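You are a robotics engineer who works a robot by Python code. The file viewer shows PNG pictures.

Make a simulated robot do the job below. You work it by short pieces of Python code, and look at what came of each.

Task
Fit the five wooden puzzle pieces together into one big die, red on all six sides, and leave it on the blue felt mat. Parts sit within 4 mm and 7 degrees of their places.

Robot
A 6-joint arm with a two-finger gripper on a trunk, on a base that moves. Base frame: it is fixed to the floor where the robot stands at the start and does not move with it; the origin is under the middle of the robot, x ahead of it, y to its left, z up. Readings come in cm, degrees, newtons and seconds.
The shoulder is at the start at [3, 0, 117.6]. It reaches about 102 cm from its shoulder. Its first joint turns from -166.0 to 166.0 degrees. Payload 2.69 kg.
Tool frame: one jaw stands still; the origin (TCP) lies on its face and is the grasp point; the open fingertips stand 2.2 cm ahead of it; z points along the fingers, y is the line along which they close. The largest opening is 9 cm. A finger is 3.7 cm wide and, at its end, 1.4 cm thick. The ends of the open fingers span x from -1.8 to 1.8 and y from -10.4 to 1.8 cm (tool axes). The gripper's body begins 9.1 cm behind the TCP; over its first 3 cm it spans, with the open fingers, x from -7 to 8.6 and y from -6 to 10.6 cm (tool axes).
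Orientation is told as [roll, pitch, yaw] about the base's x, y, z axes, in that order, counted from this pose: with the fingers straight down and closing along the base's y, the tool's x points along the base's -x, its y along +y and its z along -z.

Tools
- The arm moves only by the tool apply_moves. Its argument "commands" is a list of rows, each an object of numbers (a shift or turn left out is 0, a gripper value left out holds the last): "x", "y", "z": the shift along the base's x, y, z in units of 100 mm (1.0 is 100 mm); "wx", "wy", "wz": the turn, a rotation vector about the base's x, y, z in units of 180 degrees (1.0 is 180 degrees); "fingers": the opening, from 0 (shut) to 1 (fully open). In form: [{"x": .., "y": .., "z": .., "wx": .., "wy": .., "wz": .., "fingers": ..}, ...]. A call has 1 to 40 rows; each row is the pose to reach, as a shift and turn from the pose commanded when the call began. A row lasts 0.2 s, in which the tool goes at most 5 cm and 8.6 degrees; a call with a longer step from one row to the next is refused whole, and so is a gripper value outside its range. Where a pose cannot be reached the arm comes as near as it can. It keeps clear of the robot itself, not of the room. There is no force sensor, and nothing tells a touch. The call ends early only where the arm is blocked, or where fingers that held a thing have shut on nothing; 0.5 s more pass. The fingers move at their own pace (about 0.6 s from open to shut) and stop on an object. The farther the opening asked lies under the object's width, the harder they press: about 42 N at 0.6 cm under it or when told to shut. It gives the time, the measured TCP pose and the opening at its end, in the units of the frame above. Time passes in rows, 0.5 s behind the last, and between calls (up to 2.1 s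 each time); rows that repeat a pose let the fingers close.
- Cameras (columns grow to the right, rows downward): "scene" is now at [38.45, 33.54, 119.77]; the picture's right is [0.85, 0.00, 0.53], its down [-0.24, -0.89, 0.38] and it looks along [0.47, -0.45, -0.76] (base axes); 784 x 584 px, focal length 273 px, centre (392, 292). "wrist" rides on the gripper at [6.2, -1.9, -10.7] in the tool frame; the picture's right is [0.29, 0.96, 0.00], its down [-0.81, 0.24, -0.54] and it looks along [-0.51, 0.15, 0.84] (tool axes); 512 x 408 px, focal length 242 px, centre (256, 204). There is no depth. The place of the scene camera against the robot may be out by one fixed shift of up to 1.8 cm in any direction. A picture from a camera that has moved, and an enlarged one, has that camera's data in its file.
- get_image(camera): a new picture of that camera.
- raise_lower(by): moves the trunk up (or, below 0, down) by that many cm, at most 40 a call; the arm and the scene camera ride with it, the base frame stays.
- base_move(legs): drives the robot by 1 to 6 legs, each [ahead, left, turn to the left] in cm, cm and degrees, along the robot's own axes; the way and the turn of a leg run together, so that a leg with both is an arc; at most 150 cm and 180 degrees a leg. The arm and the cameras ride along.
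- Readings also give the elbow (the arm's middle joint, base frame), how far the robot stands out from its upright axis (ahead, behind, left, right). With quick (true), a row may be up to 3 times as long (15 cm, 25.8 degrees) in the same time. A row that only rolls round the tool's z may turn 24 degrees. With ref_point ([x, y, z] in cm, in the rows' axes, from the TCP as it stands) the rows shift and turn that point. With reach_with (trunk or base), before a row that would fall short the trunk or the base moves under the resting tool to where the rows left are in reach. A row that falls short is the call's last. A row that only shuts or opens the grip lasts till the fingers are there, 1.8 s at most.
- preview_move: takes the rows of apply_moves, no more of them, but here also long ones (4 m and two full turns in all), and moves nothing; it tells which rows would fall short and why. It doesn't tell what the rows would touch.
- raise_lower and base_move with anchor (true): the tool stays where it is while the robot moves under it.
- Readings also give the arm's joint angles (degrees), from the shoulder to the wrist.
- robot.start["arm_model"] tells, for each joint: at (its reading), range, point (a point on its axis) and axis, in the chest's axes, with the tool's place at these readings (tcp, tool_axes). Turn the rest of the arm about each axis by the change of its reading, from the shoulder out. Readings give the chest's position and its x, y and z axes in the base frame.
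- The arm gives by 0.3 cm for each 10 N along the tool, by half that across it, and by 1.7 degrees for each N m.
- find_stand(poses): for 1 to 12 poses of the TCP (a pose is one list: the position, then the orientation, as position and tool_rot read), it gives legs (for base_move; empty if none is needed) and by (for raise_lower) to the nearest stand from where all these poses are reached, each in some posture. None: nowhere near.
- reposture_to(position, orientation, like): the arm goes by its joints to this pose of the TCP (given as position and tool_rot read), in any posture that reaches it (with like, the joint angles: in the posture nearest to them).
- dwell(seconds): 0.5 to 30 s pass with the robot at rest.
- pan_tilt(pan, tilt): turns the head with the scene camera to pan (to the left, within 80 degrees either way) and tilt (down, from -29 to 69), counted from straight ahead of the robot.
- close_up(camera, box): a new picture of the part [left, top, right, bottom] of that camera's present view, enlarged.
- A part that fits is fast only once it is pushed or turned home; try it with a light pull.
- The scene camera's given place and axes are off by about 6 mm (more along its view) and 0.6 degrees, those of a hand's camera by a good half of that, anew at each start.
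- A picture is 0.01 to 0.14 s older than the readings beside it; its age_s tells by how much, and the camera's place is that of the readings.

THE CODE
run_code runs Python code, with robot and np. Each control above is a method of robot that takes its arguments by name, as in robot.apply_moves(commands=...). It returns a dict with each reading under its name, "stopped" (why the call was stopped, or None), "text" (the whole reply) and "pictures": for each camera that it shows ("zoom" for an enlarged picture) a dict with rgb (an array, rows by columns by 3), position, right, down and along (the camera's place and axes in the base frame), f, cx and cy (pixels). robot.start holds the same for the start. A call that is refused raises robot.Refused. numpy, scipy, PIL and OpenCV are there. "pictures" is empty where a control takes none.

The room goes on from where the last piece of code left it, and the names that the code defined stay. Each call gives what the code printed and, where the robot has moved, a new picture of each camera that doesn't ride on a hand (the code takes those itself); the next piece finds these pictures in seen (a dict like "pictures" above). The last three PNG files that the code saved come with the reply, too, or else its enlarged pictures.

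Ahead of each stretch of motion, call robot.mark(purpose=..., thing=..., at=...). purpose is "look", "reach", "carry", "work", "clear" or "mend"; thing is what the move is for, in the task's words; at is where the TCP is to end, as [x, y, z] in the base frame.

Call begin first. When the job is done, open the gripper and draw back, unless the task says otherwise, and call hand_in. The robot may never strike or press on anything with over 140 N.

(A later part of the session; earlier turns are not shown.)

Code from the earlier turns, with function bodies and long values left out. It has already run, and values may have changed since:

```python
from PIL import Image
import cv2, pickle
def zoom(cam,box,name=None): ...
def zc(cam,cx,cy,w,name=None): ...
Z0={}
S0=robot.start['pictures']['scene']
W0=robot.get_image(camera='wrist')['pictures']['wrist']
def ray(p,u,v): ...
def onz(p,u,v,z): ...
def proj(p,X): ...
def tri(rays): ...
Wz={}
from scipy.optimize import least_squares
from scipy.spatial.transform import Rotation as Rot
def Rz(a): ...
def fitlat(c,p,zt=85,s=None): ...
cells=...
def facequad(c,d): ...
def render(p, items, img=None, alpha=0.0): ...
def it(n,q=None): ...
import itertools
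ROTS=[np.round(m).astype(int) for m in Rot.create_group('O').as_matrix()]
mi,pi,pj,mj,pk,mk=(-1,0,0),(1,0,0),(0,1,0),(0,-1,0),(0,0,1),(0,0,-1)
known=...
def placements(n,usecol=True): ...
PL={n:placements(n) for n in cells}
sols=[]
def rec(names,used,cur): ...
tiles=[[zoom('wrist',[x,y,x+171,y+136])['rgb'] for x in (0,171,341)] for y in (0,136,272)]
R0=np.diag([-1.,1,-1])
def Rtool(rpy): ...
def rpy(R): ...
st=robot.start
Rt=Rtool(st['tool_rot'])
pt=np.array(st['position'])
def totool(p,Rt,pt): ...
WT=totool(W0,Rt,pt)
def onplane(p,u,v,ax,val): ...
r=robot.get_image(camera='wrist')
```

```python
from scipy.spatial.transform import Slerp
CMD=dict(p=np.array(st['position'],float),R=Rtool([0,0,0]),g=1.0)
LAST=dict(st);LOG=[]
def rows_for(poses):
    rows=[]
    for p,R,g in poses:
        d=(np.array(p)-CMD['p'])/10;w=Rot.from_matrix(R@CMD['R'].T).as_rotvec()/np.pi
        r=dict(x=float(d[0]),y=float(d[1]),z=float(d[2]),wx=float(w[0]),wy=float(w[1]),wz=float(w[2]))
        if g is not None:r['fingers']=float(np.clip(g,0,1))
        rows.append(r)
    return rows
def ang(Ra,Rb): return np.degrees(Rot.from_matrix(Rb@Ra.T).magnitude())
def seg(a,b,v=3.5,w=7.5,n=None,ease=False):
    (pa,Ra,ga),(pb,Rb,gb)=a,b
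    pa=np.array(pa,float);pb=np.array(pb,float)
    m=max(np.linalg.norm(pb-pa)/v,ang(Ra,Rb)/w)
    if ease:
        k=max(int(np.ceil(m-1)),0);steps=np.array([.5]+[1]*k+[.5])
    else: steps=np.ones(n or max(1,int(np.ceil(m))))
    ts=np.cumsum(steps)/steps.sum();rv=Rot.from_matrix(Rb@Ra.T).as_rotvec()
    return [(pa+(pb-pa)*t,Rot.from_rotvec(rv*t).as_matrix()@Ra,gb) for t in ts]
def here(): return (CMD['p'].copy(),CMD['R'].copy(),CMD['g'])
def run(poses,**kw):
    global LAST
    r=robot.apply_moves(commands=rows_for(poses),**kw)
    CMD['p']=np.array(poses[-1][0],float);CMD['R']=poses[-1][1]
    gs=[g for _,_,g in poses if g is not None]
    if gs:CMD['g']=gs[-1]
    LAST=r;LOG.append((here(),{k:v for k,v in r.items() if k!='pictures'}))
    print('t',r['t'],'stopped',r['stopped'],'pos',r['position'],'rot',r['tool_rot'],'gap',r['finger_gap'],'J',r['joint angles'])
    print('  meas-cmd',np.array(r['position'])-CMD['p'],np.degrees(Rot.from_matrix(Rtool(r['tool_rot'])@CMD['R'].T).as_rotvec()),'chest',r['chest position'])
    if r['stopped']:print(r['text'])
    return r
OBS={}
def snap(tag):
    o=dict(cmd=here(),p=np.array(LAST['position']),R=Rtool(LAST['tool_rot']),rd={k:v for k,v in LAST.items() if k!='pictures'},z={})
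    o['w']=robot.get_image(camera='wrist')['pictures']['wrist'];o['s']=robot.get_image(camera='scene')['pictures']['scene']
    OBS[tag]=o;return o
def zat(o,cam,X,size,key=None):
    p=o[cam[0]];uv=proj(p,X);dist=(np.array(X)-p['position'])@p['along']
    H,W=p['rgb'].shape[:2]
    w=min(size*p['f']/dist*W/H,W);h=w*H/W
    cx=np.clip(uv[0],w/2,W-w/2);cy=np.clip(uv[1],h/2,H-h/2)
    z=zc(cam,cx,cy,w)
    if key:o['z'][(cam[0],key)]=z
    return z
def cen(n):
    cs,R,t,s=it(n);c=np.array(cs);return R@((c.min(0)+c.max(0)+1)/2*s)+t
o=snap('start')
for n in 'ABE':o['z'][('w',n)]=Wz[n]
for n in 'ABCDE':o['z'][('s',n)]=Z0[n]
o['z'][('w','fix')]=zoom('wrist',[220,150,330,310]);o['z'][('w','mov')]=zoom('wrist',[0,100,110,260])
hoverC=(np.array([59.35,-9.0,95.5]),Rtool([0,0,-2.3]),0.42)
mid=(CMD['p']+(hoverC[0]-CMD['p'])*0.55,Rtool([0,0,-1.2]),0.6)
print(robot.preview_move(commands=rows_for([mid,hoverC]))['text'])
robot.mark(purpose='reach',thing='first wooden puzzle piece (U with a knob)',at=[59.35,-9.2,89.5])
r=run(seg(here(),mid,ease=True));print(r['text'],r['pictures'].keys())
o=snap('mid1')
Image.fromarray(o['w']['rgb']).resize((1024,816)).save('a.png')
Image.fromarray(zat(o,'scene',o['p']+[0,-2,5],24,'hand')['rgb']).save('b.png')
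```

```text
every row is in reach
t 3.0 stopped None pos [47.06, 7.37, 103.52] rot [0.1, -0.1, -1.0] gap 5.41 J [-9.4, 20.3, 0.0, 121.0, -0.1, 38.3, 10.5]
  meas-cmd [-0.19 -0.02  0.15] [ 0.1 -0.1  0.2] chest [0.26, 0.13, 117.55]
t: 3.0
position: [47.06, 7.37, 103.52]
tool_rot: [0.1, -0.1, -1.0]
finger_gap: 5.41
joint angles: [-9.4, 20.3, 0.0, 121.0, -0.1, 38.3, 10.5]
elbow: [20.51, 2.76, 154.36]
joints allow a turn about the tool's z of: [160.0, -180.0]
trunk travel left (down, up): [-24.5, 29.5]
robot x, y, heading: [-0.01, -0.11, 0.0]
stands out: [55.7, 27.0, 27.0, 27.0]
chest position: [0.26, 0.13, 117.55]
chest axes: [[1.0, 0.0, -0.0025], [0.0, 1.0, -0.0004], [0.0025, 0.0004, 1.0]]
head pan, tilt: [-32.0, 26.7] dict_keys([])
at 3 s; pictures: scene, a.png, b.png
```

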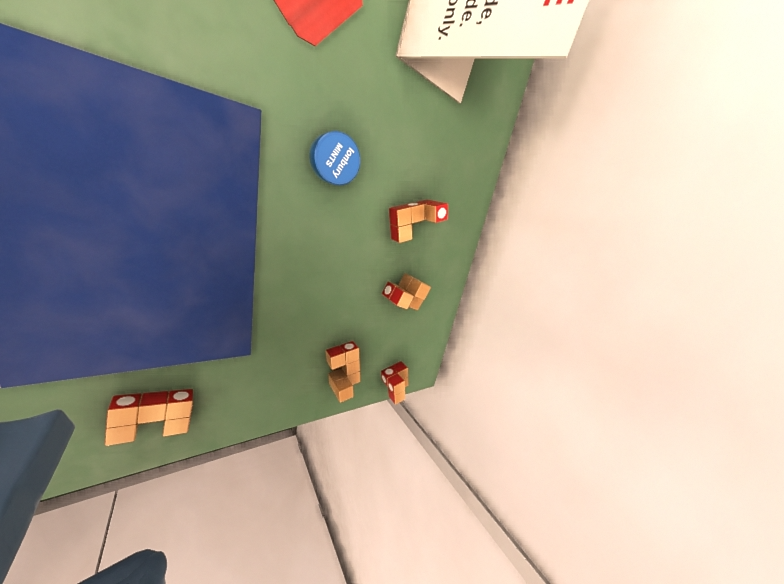

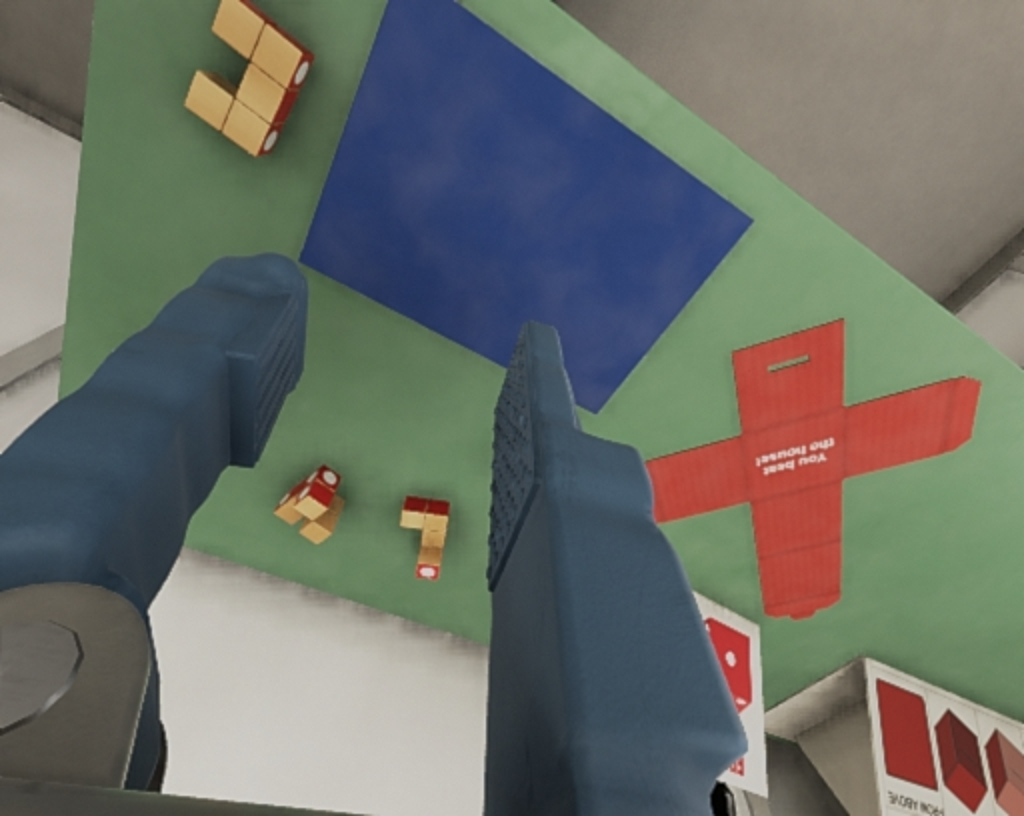

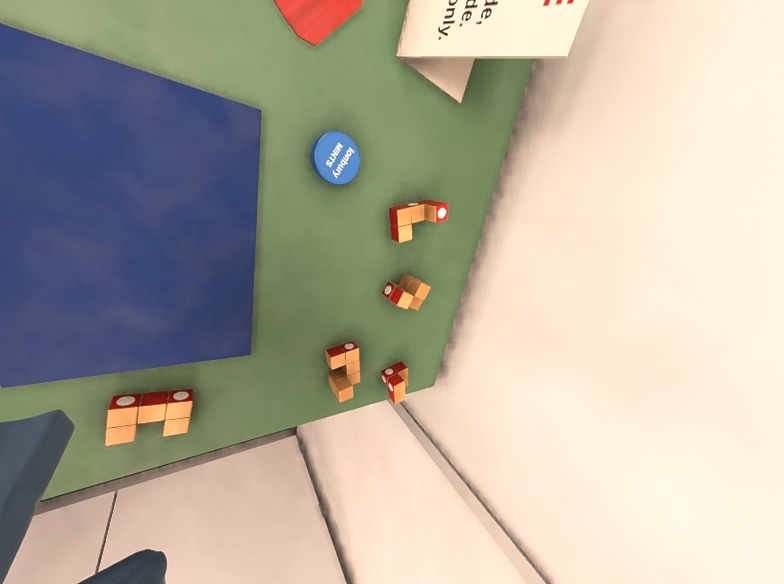

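```python
print({a:b for a,b in o['s'].items() if a!='rgb'})
AM=st['arm_model']
def fk(q,rd,upto=7):
    # returns transform (R,t) taking start-config chest coordinates to the base frame
    R=np.eye(3);t=np.zeros(3)
    for i in range(upto):
        a=np.array(AM['axis'][i]);
        if np.linalg.norm(a)<.5:continue
        Ri=Rot.from_rotvec(a/np.linalg.norm(a)*np.radians(q[i]-AM['at'][i])).as_matrix();P=np.array(AM['point'][i])
        t=t+R@(P-Ri@P);R=R@Ri
    C=np.array(rd['chest axes']).T
    return C@R,C@t+np.array(rd['chest position'])
for tag in('start','mid1'):
    oo=OBS[tag];rd=oo['rd']
    for up in (4,5,6,7):
        R,t=fk(rd['joint angles'],rd,up)
        print(tag,up,R.T@(oo['s']['position']-t),R.T@oo['s']['along'],R.T@oo['s']['right'])
    print('tcp',R@np.array(AM['tcp'])+t,oo['p'])
    for c in 'ws':print({k:np.round(v,4).tolist() for k,v in totool(oo[c],oo['R'],oo['p']).items() if k!='rgb'})
for n in 'ABCDE':zat(o,'scene',cen(n),9,n)
for n in 'ABE':zat(o,'wrist',cen(n),9,n)
o['z'][('w','mov')]=zoom('wrist',[40,110,200,250])
o['z'][('s','hand')]=zoom('scene',[0,390,260,584])
Image.fromarray(np.vstack([np.hstack([o['z'][('s',n)]['rgb'] for n in r_]) for r_ in('EB','CD')])).save('a.png')
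Image.fromarray(np.vstack([np.hstack([o['z'][('w',n)]['rgb'] for n in r_]) for r_ in('AB',['E','mov'])])).save('b.png')
```

```text
{'position': array([ 53.13,  13.31, 110.28]), 'right': array([ 0.85, -0.01,  0.53]), 'down': array([-0.25, -0.89,  0.38]), 'along': array([ 0.47, -0.46, -0.76]), 'f': 273.0, 'cx': 392.0, 'cy': 292.0, 'age_s': 0.023}
start 4 [38.15 33.32  2.19] [ 0.47 -0.45 -0.76] [0.85 0.   0.53]
start 5 [38.15 33.32  2.19] [ 0.47 -0.45 -0.76] [0.85 0.   0.53]
start 6 [38.17 33.33  2.2 ] [ 0.48 -0.45 -0.76] [0.85 0.   0.53]
start 7 [38.17 33.33  2.2 ] [ 0.48 -0.45 -0.76] [ 0.85 -0.    0.53]
tcp [ 32.36  27.36 113.32] [ 32.47  27.43 112.99]
{'position': [6.2189, -1.8977, -10.7926], 'right': [0.2881, 0.9576, -0.0031], 'down': [-0.8084, 0.2415, -0.5369], 'along': [-0.5134, 0.1571, 0.8436], 'f': 241.6, 'cx': 256.0, 'cy': 204.0, 'age_s': 0.023}
{'position': [-5.9682, 6.0863, -6.8117], 'right': [-0.8473, -0.0013, -0.5312], 'down': [0.2384, -0.8946, -0.3781], 'along': [-0.4747, -0.447, 0.7582], 'f': 273.0, 'cx': 392.0, 'cy': 292.0, 'age_s': 0.047}
mid1 4 [36.58 38.13  4.26] [ 0.76 -0.02 -0.65] [0.61 0.37 0.7 ]
mid1 5 [36.58 38.13  4.27] [ 0.76 -0.02 -0.65] [0.61 0.36 0.7 ]
mid1 6 [33.94 35.67  2.27] [ 0.64 -0.12 -0.76] [0.71 0.46 0.53]
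mid1 7 [38.23 33.34  2.27] [ 0.47 -0.45 -0.76] [0.85 0.   0.53]
tcp [ 46.9    7.24 103.7 ] [ 47.06   7.37 103.52]
{'position': [6.1702, -1.8297, -10.624], 'right': [0.2885, 0.9575, 0.0023], 'down': [-0.8082, 0.2448, -0.5356], 'along': [-0.5134, 0.1526, 0.8445], 'f': 241.6, 'cx': 256.0, 'cy': 204.0, 'age_s': 0.033}
{'position': [-5.9772, 6.0568, -6.739], 'right': [-0.8467, 0.0016, -0.532], 'down': [0.2382, -0.893, -0.3818], 'along': [-0.4758, -0.45, 0.7557], 'f': 273.0, 'cx': 392.0, 'cy': 292.0, 'age_s': 0.023}
at 3 s; pictures: a.png, b.png
```

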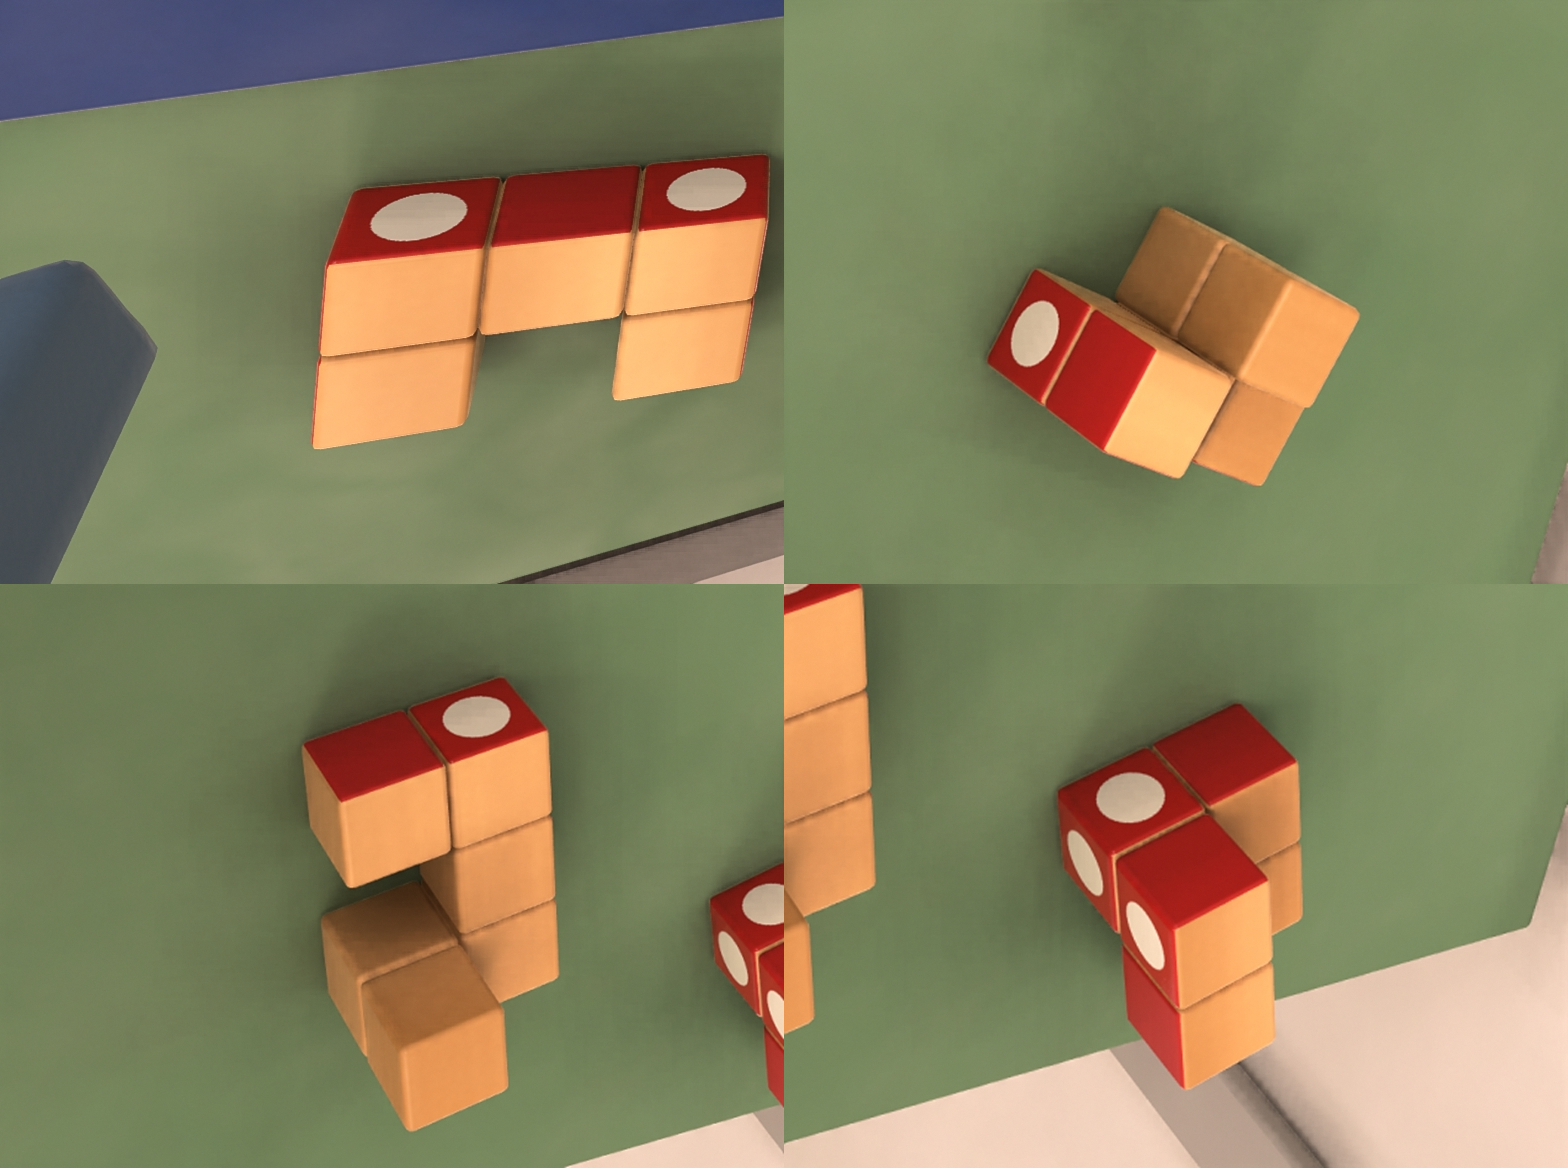

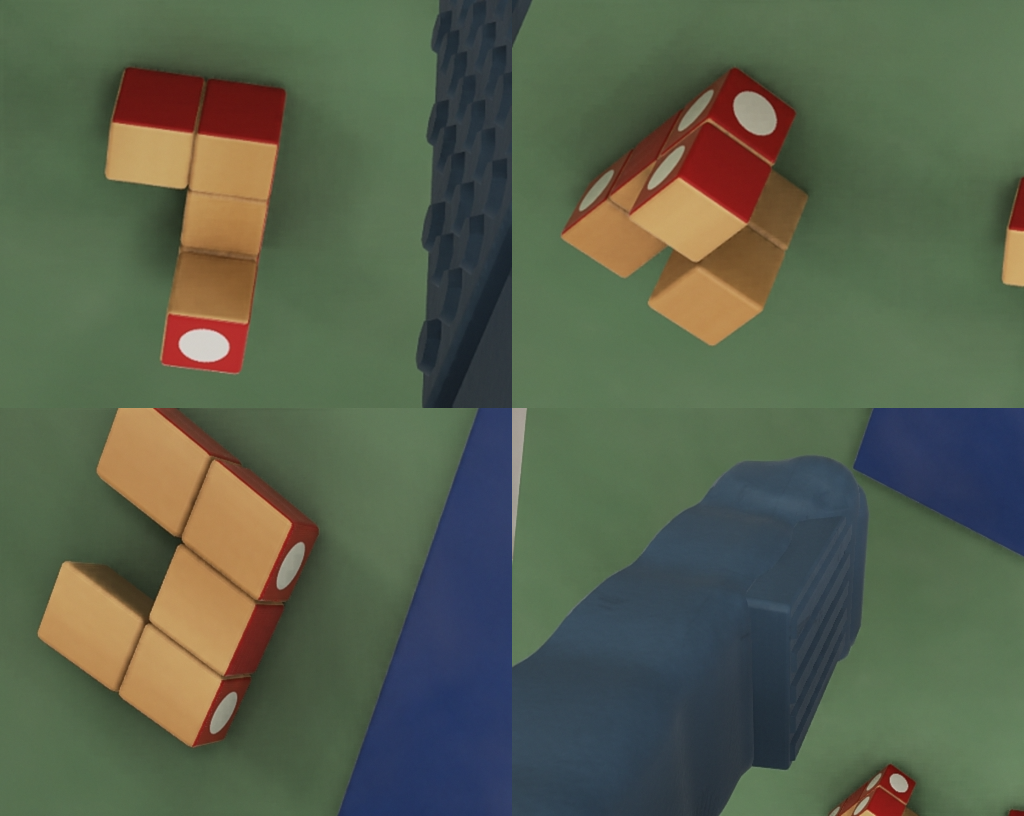

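```python
MATC=[(41.8,22,85),(56.65,18.14,85),(51.13,-3.1,85),(36.23,1.03,85)]
for i in (0,1,2):zat(o,'wrist',MATC[i],6,'m%d'%i)
robot.mark(purpose='look',thing='the jaws and the puzzle pieces',at=[float(x) for x in CMD['p']])
r=robot.pan_tilt(pan=22,tilt=30);LAST=r;print(r['text'])
o=snap('mid1b')
for c in 'ws':print({k:np.round(v,4).tolist() for k,v in totool(o[c],o['R'],o['p']).items() if k!='rgb'})
Image.fromarray(zat(o,'scene',o['p']+[0,-2.5,1],12,'hand')['rgb']).save('b.png')
```

```text
t: 4.6
position: [47.08, 7.37, 103.52]
tool_rot: [0.1, -0.1, -1.0]
finger_gap: 5.41
joint angles: [-9.4, 20.3, 0.0, 121.0, -0.1, 38.3, 10.4]
elbow: [20.51, 2.76, 154.36]
trunk travel left (down, up): [-24.5, 29.5]
robot x, y, heading: [-0.01, -0.11, 0.0]
stands out: [52.5, 27.0, 27.0, 27.0]
chest position: [0.27, 0.13, 117.54]
chest axes: [[1.0, 0.0, -0.0026], [0.0, 1.0, -0.0004], [0.0026, 0.0004, 1.0]]
head pan, tilt: [22.0, 30.0]
{'position': [6.17, -1.8397, -10.624], 'right': [0.2884, 0.9575, 0.0021], 'down': [-0.8083, 0.2446, -0.5355], 'along': [-0.5133, 0.1527, 0.8446], 'f': 241.6, 'cx': 256.0, 'cy': 204.0, 'age_s': 0.025}
{'position': [4.1842, 5.3981, -5.9979], 'right': [-0.9277, -0.0002, 0.3735], 'down': [-0.1871, -0.8651, -0.4654], 'along': [0.3231, -0.5016, 0.8025], 'f': 273.0, 'cx': 392.0, 'cy': 292.0, 'age_s': 0.049}
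at 5 s; pictures: scene, b.png
```

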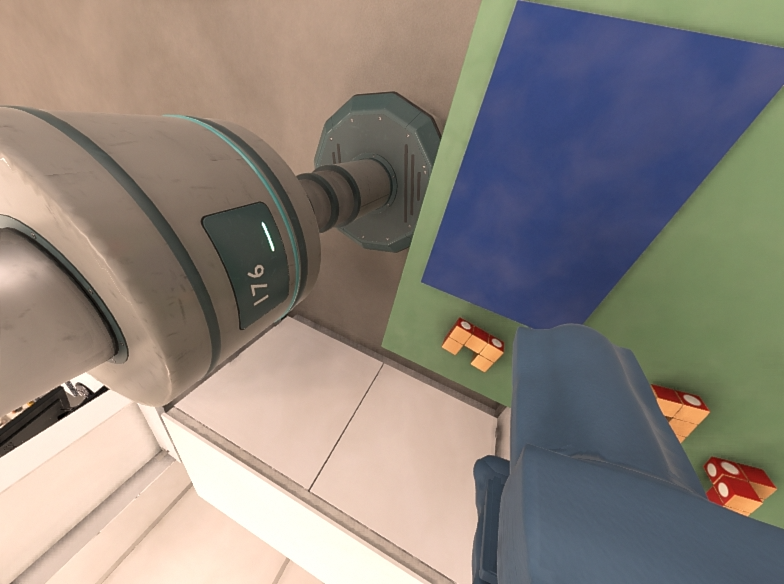

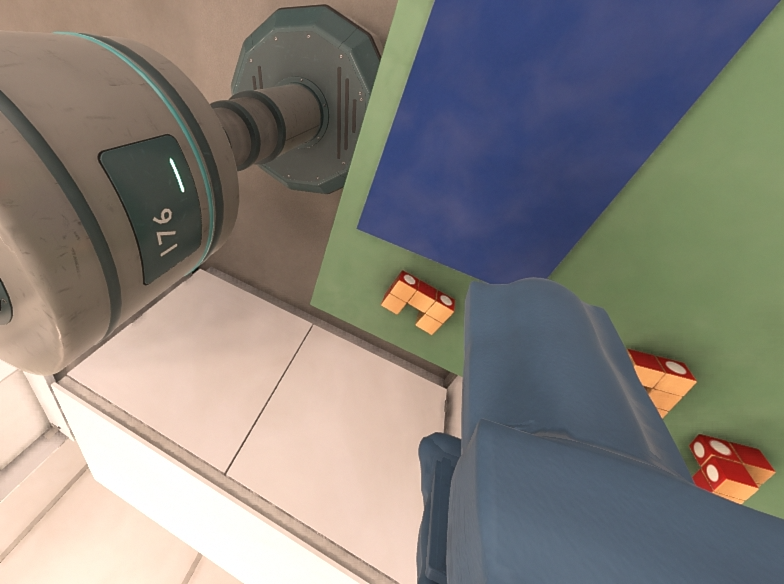

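```python
for n in 'ECD':zat(o,'scene',cen(n),11,n)
o['z'][('s','mov')]=zoom('scene',[410,440,600,584],'a.png')
WN=dict(position=np.array([6.19,-1.87,-10.7]),right=np.array([.2883,.9575,0]),down=np.array([-.8083,.2434,-.5361]),along=np.array([-.5134,.1546,.8441]))
def wt(z): 
    q=dict(z);q.update(WN);return q
za=wt(OBS['start']['z'][('w','mov')]);zb=wt(OBS['mid1']['z'][('w','mov')])
def sym(z,near,far):
    r=least_squares(lambda q:np.r_[proj(z,q)-near,proj(z,q*[-1,1,1])-far],[1.3,-5,-2]);return r.x,r.fun
a1=sym(za,(126,181),(156,326));b1=sym(zb,(277,199),(279,359));print(a1,b1)
a2=sym(za,(76,181),(110,340));b2=sym(zb,(237,193),(240,358));print(a2,b2)
for x in (1.3,1.1,0.9): print(x,onplane(za,137,88,0,x),onplane(zb,332,108,0,x))
Image.fromarray(np.hstack([cv2.resize(np.clip(z['rgb']*2.2,0,255).astype(np.uint8),None,fx=1.5,fy=1.5) for z in(za,zb)])).save('b.png')
zz=zoom('wrist',[90,120,170,184]);OBS['mid1']['z'][('w','movtip')]=zz
Image.fromarray(cv2.resize(np.clip((zz['rgb']-20.)*2.8,0,255).astype(np.uint8),None,fx=2,fy=2)).save('c.png')
```

```text
(array([ 1.2 , -7.21, -3.63]), array([ 2.46, -0.42, -2.86,  0.48])) (array([ 1.29, -5.07, -3.08]), array([ 2.33,  0.04, -2.7 , -0.05]))
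(array([ 1.26, -7.55, -3.99]), array([-0.38,  0.08,  0.45, -0.1 ])) (array([ 1.3, -5.5, -3.2]), array([ 0.12, -0.  , -0.14,  0.  ]))
1.3 [ 1.3  -8.58 -1.35] [ 1.3  -5.51 -0.25]
1.1 [ 1.1  -8.86 -0.97] [ 1.1  -5.66  0.18]
0.9 [ 0.9  -9.13 -0.59] [ 0.9  -5.81  0.6 ]
at 5 s; pictures: a.png, b.png, c.png
```

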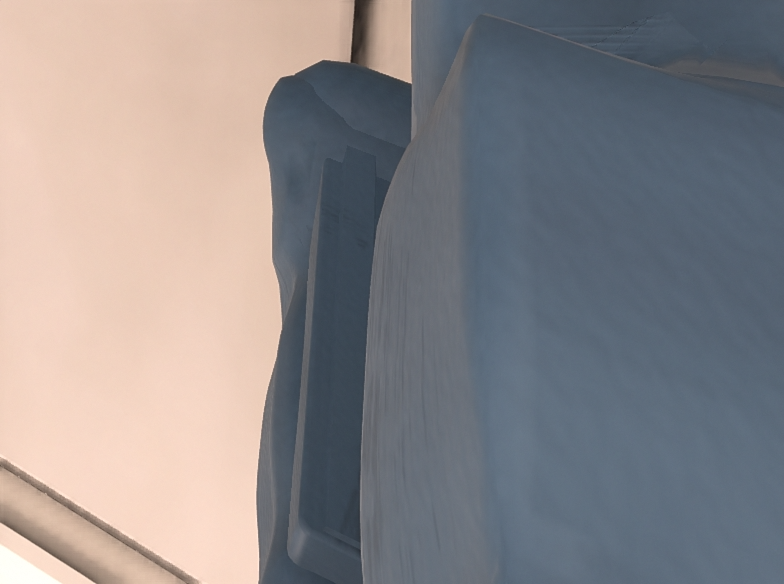

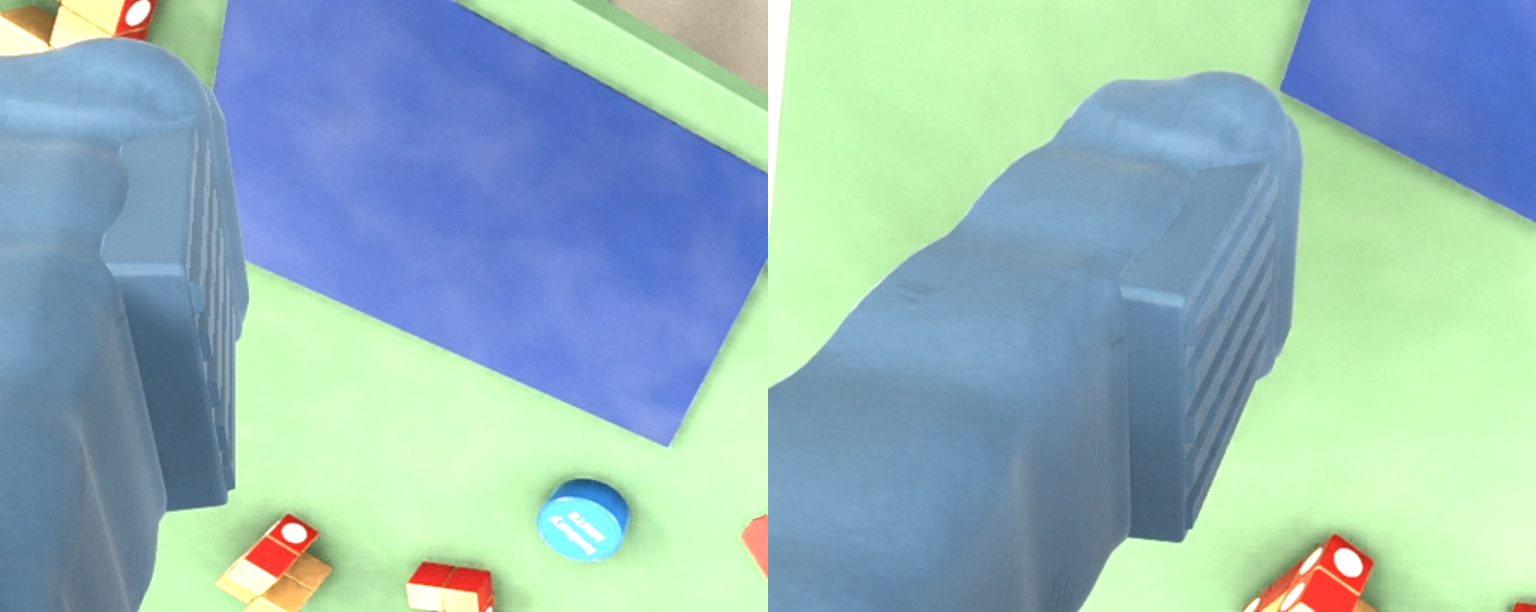

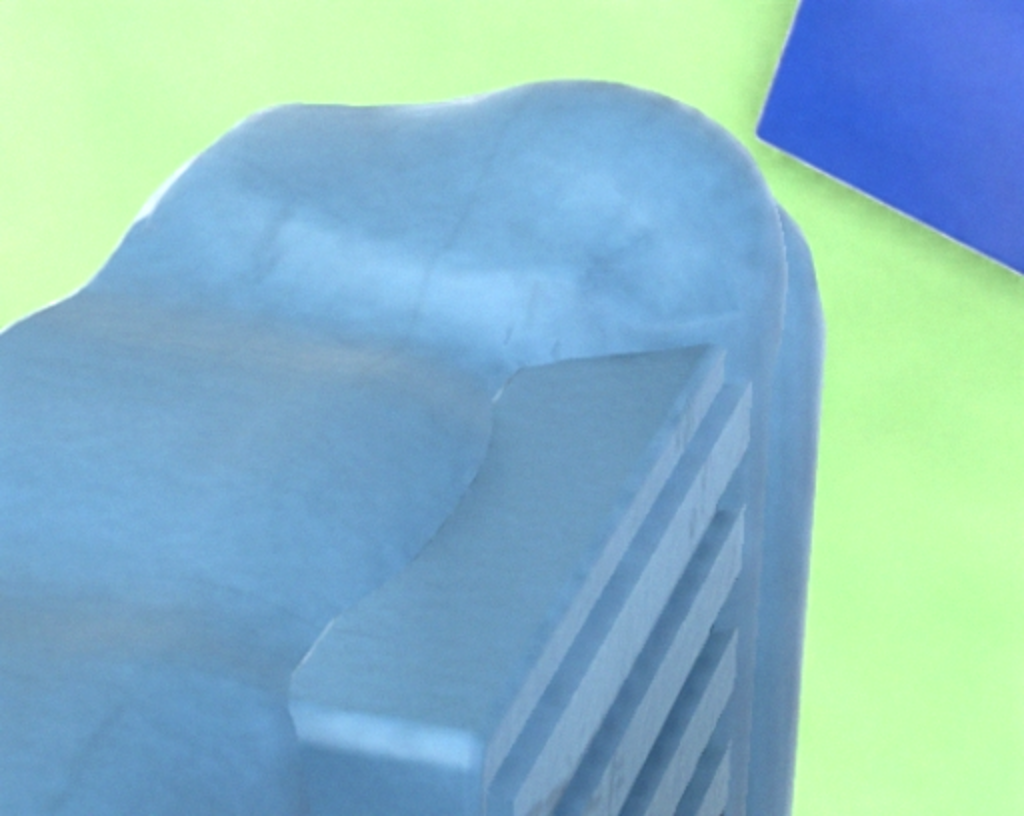

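```python
lib=r'''
from scipy.ndimage import map_coordinates, gaussian_filter, gaussian_filter1d
def expm(w): return cv2.Rodrigues(np.asarray(w,float))[0]
V={};NOM={}
def setpose(k,R,t): NOM[k]=np.array(R,float);V[k]=np.r_[np.array(t,float),0,0,0]
def getpose(k,v=None):
    v=V[k] if v is None else v
    return expm(v[3:])@NOM[k],v[:3].copy()
def orth(M):
    u,_,vt=np.linalg.svd(M);return u@vt
def camR(p): return orth(np.array([p['right'],p['down'],p['along']]).T)
def comp(a,b): return a[0]@b[0],a[0]@b[1]+a[1]
def inv(a): return a[0].T,-a[0].T@a[1]
def camkey(tag,c):
    return 'cam:w' if c=='w' else 'cam:s%d_%d'%tuple(np.round(OBS[tag]['rd']['head pan, tilt']))
def withpose(z,P):
    q=dict(z);q.update(position=P[1],right=P[0][:,0],down=P[0][:,1],along=P[0][:,2]);return q
def calpic(tag,c,z=None):
    z=OBS[tag][c] if z is None else z
    return withpose(z,comp(getpose('T:'+tag),getpose(camkey(tag,c))))
def edges_of(cs):
    S=set(map(tuple,cs));out=[];I=np.eye(3,dtype=int)
    for c in cs:
        c=np.array(c)
        for a in range(3):
            for s1 in(1,-1):
                for s2 in(1,-1):
                    n1=I[(a+1)%3]*s1;n2=I[(a+2)%3]*s2
                    o1,o2,o3=[tuple(c+n) in S for n in(n1,n2,n1+n2)]
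                    if not(o1 or o2 or o3): out.append((c,I[a],n1,n2,0))
                    elif o1 and not o2 and not o3 and s1>0: out.append((c,I[a],n1,n2,1))
                    elif o2 and not o1 and not o3 and s2>0: out.append((c,I[a],n2,n1,1))
    return out
EDG={n:edges_of(cells[n]) for n in cells}
def raycast(o,D,items,shrink=0.03):
    s=V['geo'][0];best=np.full(len(D),np.inf)
    for n,(R,t) in items:
        ol=R.T@(o-t);Dl=D@R;Dl=np.where(abs(Dl)<1e-9,1e-9,Dl)
        for c in cells[n]:
            lo=(np.array(c)*s+shrink-ol)/Dl;hi=((np.array(c)+1)*s-shrink-ol)/Dl
            t0=np.minimum(lo,hi).max(1);t1=np.maximum(lo,hi).min(1)
            best=np.where((t0<t1)&(t0>0)&(t0<best),t0,best)
    return best
def edgepts(M,oc,geo):
    s,g,r=geo
    P=(M['c']+.5)*s+M['a']*M['t'][:,None]*s
    gr=(M['k']==1)[:,None]
    P=P+np.where(gr,M['n1']*s/2+M['n2']*(s/2-g-0.6*r),(M['n1']+M['n2'])*(s/2-g-r))
    m=np.cross(P-oc,M['a']);m/=np.linalg.norm(m,axis=1)[:,None]
    m*=M['sg'][:,None] if 'sg' in M else np.sign((m*(M['n1']+M['n2'])).sum(1))[:,None]
    return P+np.where(gr,0,r*m),m
def measure(p,n,P,others=(),rng=0.15,grooves=True):
    R,t=P;oc=R.T@(p['position']-t);s=V['geo'][0]
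    rows=[]
    for c,a,n1,n2,k in EDG[n]:
        v=oc-((c+.5)*s+(n1+n2)*s/2);v/=np.linalg.norm(v)
        if k==0 and (v@n1>0)==(v@n2>0): continue
        if k==1 and (v@n2<0.3 or not grooves or abs(v@n1)>1.5*(v@n2)): continue
        if abs(v@a)>0.97: continue
        for tt in np.linspace(-.36,.36,7): rows.append((c,a,n1,n2,k,tt))
    M={k:np.array([r[i] for r in rows]) for i,k in enumerate(['c','a','n1','n2','k','t'])}
    Q,m=edgepts(M,oc,V['geo']);M['sg']=np.sign((np.cross(Q-oc,M['a'])*m).sum(1))
    Qw=Q@R.T+t;mw=m@R.T;o=p['position'];items=[(n,P)]+list(others)
    vis=(raycast(o,Qw-o,items,0.06)>0.985)&(raycast(o,Qw-0.08*mw-o,items,0.0)>0.95)&((Qw-o)@p['along']>1)
    beh=np.isfinite(raycast(o,Qw+0.12*mw-o,items))|np.isfinite(raycast(o,Qw+0.07*mw-o,items))
    uv=proj(p,Qw);ta=proj(p,Qw+0.01*(M['a']@R.T))-uv;ta/=np.linalg.norm(ta,axis=1)[:,None]
    nr=np.c_[-ta[:,1],ta[:,0]];dm=(proj(p,Qw+0.01*mw)-uv)/0.01;sc=(nr*dm).sum(1);nr*=np.sign(sc)[:,None];sc=abs(sc)
    img=p['rgb'].astype(float);H,W=img.shape[:2];keep=[];U=[];Wt=[]
    for i in np.where(vis)[0]:
        if not(6<uv[i,0]<W-6 and 6<uv[i,1]<H-6):continue
        L=max(rng*sc[i],3);e=max(3,0.04*sc[i]);ds=np.arange(-L-e,L+e+.01,.5);ke=int(e*2)
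        pts=uv[i]+ds[:,None,None]*nr[i]+np.array([-2,-1,0,1,2])[None,:,None]*ta[i]
        pr=np.stack([map_coordinates(img[...,ch],[pts[...,1]-PIXOFF,pts[...,0]-PIXOFF],order=1,mode='nearest').mean(1) for ch in range(3)],1)
        pc=(pr[:,0]-pr[:,1])/(pr[:,0]+pr[:,1]+10)
        idx=np.arange(ke,len(ds)-ke)
        if M['k'][i]==0:
            g=np.linalg.norm(gaussian_filter1d(pr,1.5,axis=0,order=1),axis=1)
            if beh[i]: ok=(pc[idx-ke]>0.06)&(pc[idx+ke]>0.06)&(np.linalg.norm(pr[idx-ke]-pr[idx+ke],axis=1)>25);w=0.4
            else: ok=(pc[idx-ke]>0.06)&(pc[idx+ke]<0.02);w=1
            if not ok.any():continue
            j=idx[np.argmax(g[idx]*ok)]
            if g[j]<g[j-1] or g[j]<g[j+1]:continue
            a_,b_=pr[j-ke],pr[j+ke];al=np.clip((pr[j-ke:j+ke+1]-b_)@(a_-b_)/((a_-b_)@(a_-b_)),0,1)
            cr=np.where((al[:-1]>=.5)&(al[1:]<.5))[0]
            if not len(cr):continue
            q=cr[np.argmin(abs(cr-ke))];d=ds[j-ke+q]+.5*(al[q]-.5)/(al[q]-al[q+1])
        else:
            l=gaussian_filter1d(pr[:,0],1.5);g=np.minimum(l[idx-ke],l[idx+ke])-l[idx]
            ok=(pc[idx-ke]>0.06)&(pc[idx+ke]>0.06)&(pc[idx-ke]<0.33)&(pc[idx+ke]<0.33)&(g>8)
            if not ok.any():continue
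            j=idx[np.argmax(g*ok)];j=j-3+np.argmin(l[j-3:j+4]);den=l[j-1]-2*l[j]+l[j+1]
            if den<=0:continue
            d=ds[j]+.25*(l[j-1]-l[j+1])/den;w=0.35
        keep.append(i);U.append(uv[i]+d*nr[i]);Wt.append(w/np.hypot(0.012,0.5/sc[i]))
    if len(keep)<3:return None
    M={k:v[keep] for k,v in M.items()};M['uv']=np.array(U);M['w']=np.array(Wt)
    D=np.c_[(M['uv'][:,0]-p['cx'])/p['f'],(M['uv'][:,1]-p['cy'])/p['f'],np.ones(len(U))];M['D']=D/np.linalg.norm(D,axis=1)[:,None]
    return M
def edgeres(M,C,P,geo):
    R,oc=comp(inv(P),C);Q,m=edgepts(M,oc,geo)
    return ((M['D']@R.T)*m).sum(1)*np.linalg.norm(Q-oc,axis=1)
FAC={};VIEWS={}
def solve(free=None,iters=6):
    global COV,IDX
    fs=[f for f in FAC.values() if free is None or any(k in free for k in f[0])]
    keys=[k for k in V if (free is None or k in free) and any(k in f[0] for f in fs)]
    IDX={};N=0
    for k in keys:IDX[k]=np.arange(N,N+len(V[k]));N+=len(V[k])
    for _ in range(iters):
        Hs=np.eye(N)*1e-3;b=np.zeros(N)
        for ks,fn,rob in fs:
            vs=[V[k].copy() for k in ks];r=fn(*vs);J=[];ii=[]
            for k,v in zip(ks,vs):
                if k not in IDX:continue
                for j in range(len(v)):
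                    v[j]+=1e-6;J.append((fn(*vs)-r)/1e-6);v[j]-=1e-6
                ii+=list(IDX[k])
            J=np.array(J).T;w=np.ones(len(r))
            if rob: c=max(1.0,2.5*np.median(abs(r)));w=1/(1+(r/c)**2)
            Hs[np.ix_(ii,ii)]+=J.T@(J*w[:,None]);b[ii]+=J.T@(w*r)
        dx=-np.linalg.solve(Hs,b)
        for k in keys:V[k]=V[k]+dx[IDX[k]]
        if abs(dx).max()<2e-4:break
    COV=np.linalg.inv(Hs)
def sd(k): return np.sqrt(np.diag(COV)[IDX[k]])
def logm(R): return cv2.Rodrigues(R)[0].ravel() if np.trace(R)<2.9 else (lambda w:w*(1+(w@w)/6))(np.array([R[2,1]-R[1,2],R[0,2]-R[2,0],R[1,0]-R[0,1]])/2)
def perr(A,B,sp,sa): return np.r_[(A[1]-B[1])/sp,np.degrees(logm(A[0]@B[0].T))/sa]
def addobs(tag):
    o=OBS[tag];k='T:'+tag;setpose(k,o['R'],o['p'])
    FAC[k]=([k],lambda v:perr(getpose(k,v),(o['R'],o['p']),0.08,0.15),False)
    for c in 'ws':
        ck=camkey(tag,c);rk='rep'+ck;Pm=(camR(o[c]),np.array(o[c]['position']))
        if ck not in V:
            P=comp(inv((o['R'],o['p'])),Pm);setpose(ck,*P);setpose(rk,*P)
            FAC[ck]=([ck,rk],lambda a,b,ck=ck,rk=rk,c=c:perr(getpose(ck,a),getpose(rk,b),*((0.25,0.3) if c=='w' else (0.8,0.5))),False)
        FAC[k+c]=([k,rk],lambda a,b,rk=rk,Pm=Pm:perr(comp(getpose(k,a),getpose(rk,b)),Pm,0.05,0.1),False)
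def flat(pk,zk='zt'):
    n=pk.split(':')[1];R,t=getpose(pk);ax=int(np.argmax(abs(R[2])));sg=np.sign(R[2,ax]);c=np.array(cells[n])
    low=c.mean(0)+.5;low[ax]=c[:,ax].min() if sg>0 else c[:,ax].max()+1
    def f(v,z,geo):
        R,t=getpose(pk,v);return np.r_[R[:2,ax]/0.0005,((R@low*geo[0]+t)[2]+geo[1]-z[0])/0.005]
    FAC['flat'+pk]=([pk,zk,'geo'],f,False)
def view(tag,c,zk,pk,others=(),rng=0.15):
    # pk 'P:..' is a pose in the base frame, 'H:..' a pose in the tool frame
    z=OBS[tag]['z'][(c,zk)];p=calpic(tag,c,z);tk='T:'+tag;ck=camkey(tag,c)
    wp=lambda k:getpose(k) if k[0]=='P' else comp(getpose(tk),getpose(k))
    M=measure(p,pk.split(':')[1],wp(pk),[(k.split(':')[1],wp(k)) for k in others if k!=pk],rng)
    key=(tag,c,zk,pk);VIEWS[key]=(others,M)
    if M is None: FAC.pop(key,None);return
    if pk[0]=='P': FAC[key]=([tk,ck,pk,'geo'],lambda a,b,d,g:edgeres(M,comp(getpose(tk,a),getpose(ck,b)),getpose(pk,d),g)*M['w'],True)
    else: FAC[key]=([ck,pk,'geo'],lambda b,d,g:edgeres(M,getpose(ck,b),getpose(pk,d),g)*M['w'],True)
def remeasure(rng,sel=lambda k:True):
    for k,(oth,_) in list(VIEWS.items()):
        if sel(k):view(*k,others=oth,rng=rng)
def report(sel=lambda k:True):
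    for k,(_,M) in VIEWS.items():
        if not sel(k):continue
        if M is None:print(k,'none');continue
        ks,fn,_=FAC[k];r=fn(*[V[a] for a in ks])/M['w'];print(k,len(r),'med mm %.3f  p90 %.3f'%(10*np.median(abs(r)),10*np.percentile(abs(r),90)))
def overlay(tag,c,zk,lines=True):
    p=calpic(tag,c,OBS[tag]['z'][(c,zk)]);its=[];pts=[]
    for k,(_,M) in VIEWS.items():
        if k[:3]==(tag,c,zk):
            P=getpose(k[3]) if k[3][0]=='P' else comp(getpose('T:'+tag),getpose(k[3]))
            its.append((cells[k[3].split(':')[1]],P[0],P[1],V['geo'][0]))
            if M is not None:pts+=list(M['uv'])
    im=np.ascontiguousarray(render(p,its) if lines else p['rgb'].copy())
    for u in pts:cv2.circle(im,(int(u[0]),int(u[1])),1,(255,0,255),-1)
    return im
'''
open('lib.py','w').write(lib);exec(lib);PIXOFF=0.5
V['geo']=np.array([1.78,0.015,0.07]);V['zt']=np.array([85.])
FAC['geo']=(['geo'],lambda g:(g-[1.78,0.015,0.07])/[.1,.03,.03],False)
for tag in('start','mid1'):addobs(tag)
for n in cells:
    _,R,t,_=it(n);setpose('P:%s:0'%n,R,t);flat('P:%s:0'%n)
P0=['P:%s:0'%n for n in cells]
for n in cells:view('start','s',n,'P:%s:0'%n,P0)
solve(P0);report()
for n in cells:view('mid1','s',n,'P:%s:0'%n,P0,0.6)
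for tag in('start','mid1'):
    for n in 'ABE':view(tag,'w',n,'P:%s:0'%n,P0,0.8)
for rg in(0.6,0.4,0.2,0.1,0.08):
    solve();remeasure(rg)
solve();report()
np.set_printoptions(precision=3)
def showcal():
    print('geo',V['geo'],sd('geo'),'zt',V['zt'],sd('zt'))
    for k in V:
        if k.startswith('cam'):print(k,V[k][:3],perr(getpose(k),getpose('rep'+k),1,1),sd(k)[:3])
showcal()
for k in P0:print(k,V[k][:3],Rot.from_matrix(getpose(k)[0]).as_euler('xyz',degrees=True))
Image.fromarray(np.vstack([np.hstack([overlay('mid1','s',n) for n in r_]) for r_ in('EB','CD')])).save('a.png')
```

```text
('start', 's', 'A', 'P:A:0') 112 med mm 0.831  p90 1.245
('start', 's', 'E', 'P:E:0') 119 med mm 0.900  p90 1.209
('start', 's', 'C', 'P:C:0') 139 med mm 0.891  p90 1.238
('start', 's', 'B', 'P:B:0') 99 med mm 0.503  p90 1.740
('start', 's', 'D', 'P:D:0') 75 med mm 0.854  p90 1.320
('start', 's', 'A', 'P:A:0') 45 med mm 0.288  p90 0.474
('start', 's', 'E', 'P:E:0') 92 med mm 0.162  p90 0.347
('start', 's', 'C', 'P:C:0') 99 med mm 0.164  p90 0.403
('start', 's', 'B', 'P:B:0') 47 med mm 0.160  p90 0.770
('start', 's', 'D', 'P:D:0') 50 med mm 0.068  p90 0.241
('mid1', 's', 'A', 'P:A:0') 58 med mm 0.119  p90 0.577
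('mid1', 's', 'E', 'P:E:0') 45 med mm 0.126  p90 0.224
('mid1', 's', 'C', 'P:C:0') 118 med mm 0.128  p90 0.279
('mid1', 's', 'B', 'P:B:0') 72 med mm 0.120  p90 0.376
('mid1', 's', 'D', 'P:D:0') 62 med mm 0.109  p90 0.229
('start', 'w', 'A', 'P:A:0') 89 med mm 0.327  p90 0.581
('start', 'w', 'B', 'P:B:0') 91 med mm 0.415  p90 0.781
('start', 'w', 'E', 'P:E:0') 72 med mm 0.227  p90 0.423
('mid1', 'w', 'A', 'P:A:0') 16 med mm 0.383  p90 0.519
('mid1', 'w', 'B', 'P:B:0') 6 med mm 1.209  p90 2.274
('mid1', 'w', 'E', 'P:E:0') none
geo [ 1.966  0.063 -0.01 ] [0.004 0.012 0.012] zt [82.246] [0.255]
cam:w [  6.372  -2.282 -10.681] [ 0.174 -0.41   0.027 -2.666 -0.426 -0.925] [0.248 0.248 0.248]
cam:s-32_27 [-7.455  9.729 -7.108] [-1.479  3.651 -0.332  0.062  0.316  0.112] [0.254 0.255 0.25 ]
P:A:0 [72.037  7.157 82.17 ] [0.027 0.016 4.69 ]
P:E:0 [40.646 -5.829 82.183] [  0.     -0.025 -22.468]
P:C:0 [ 61.489 -11.536  82.187] [-0.015  0.017 -1.996]
P:B:0 [70.204  0.078 82.187] [  0.109  -0.007 -33.273]
P:D:0 [ 69.759 -17.193  82.187] [0.001 0.017 2.115]
at 5 s; pictures: a.png
```

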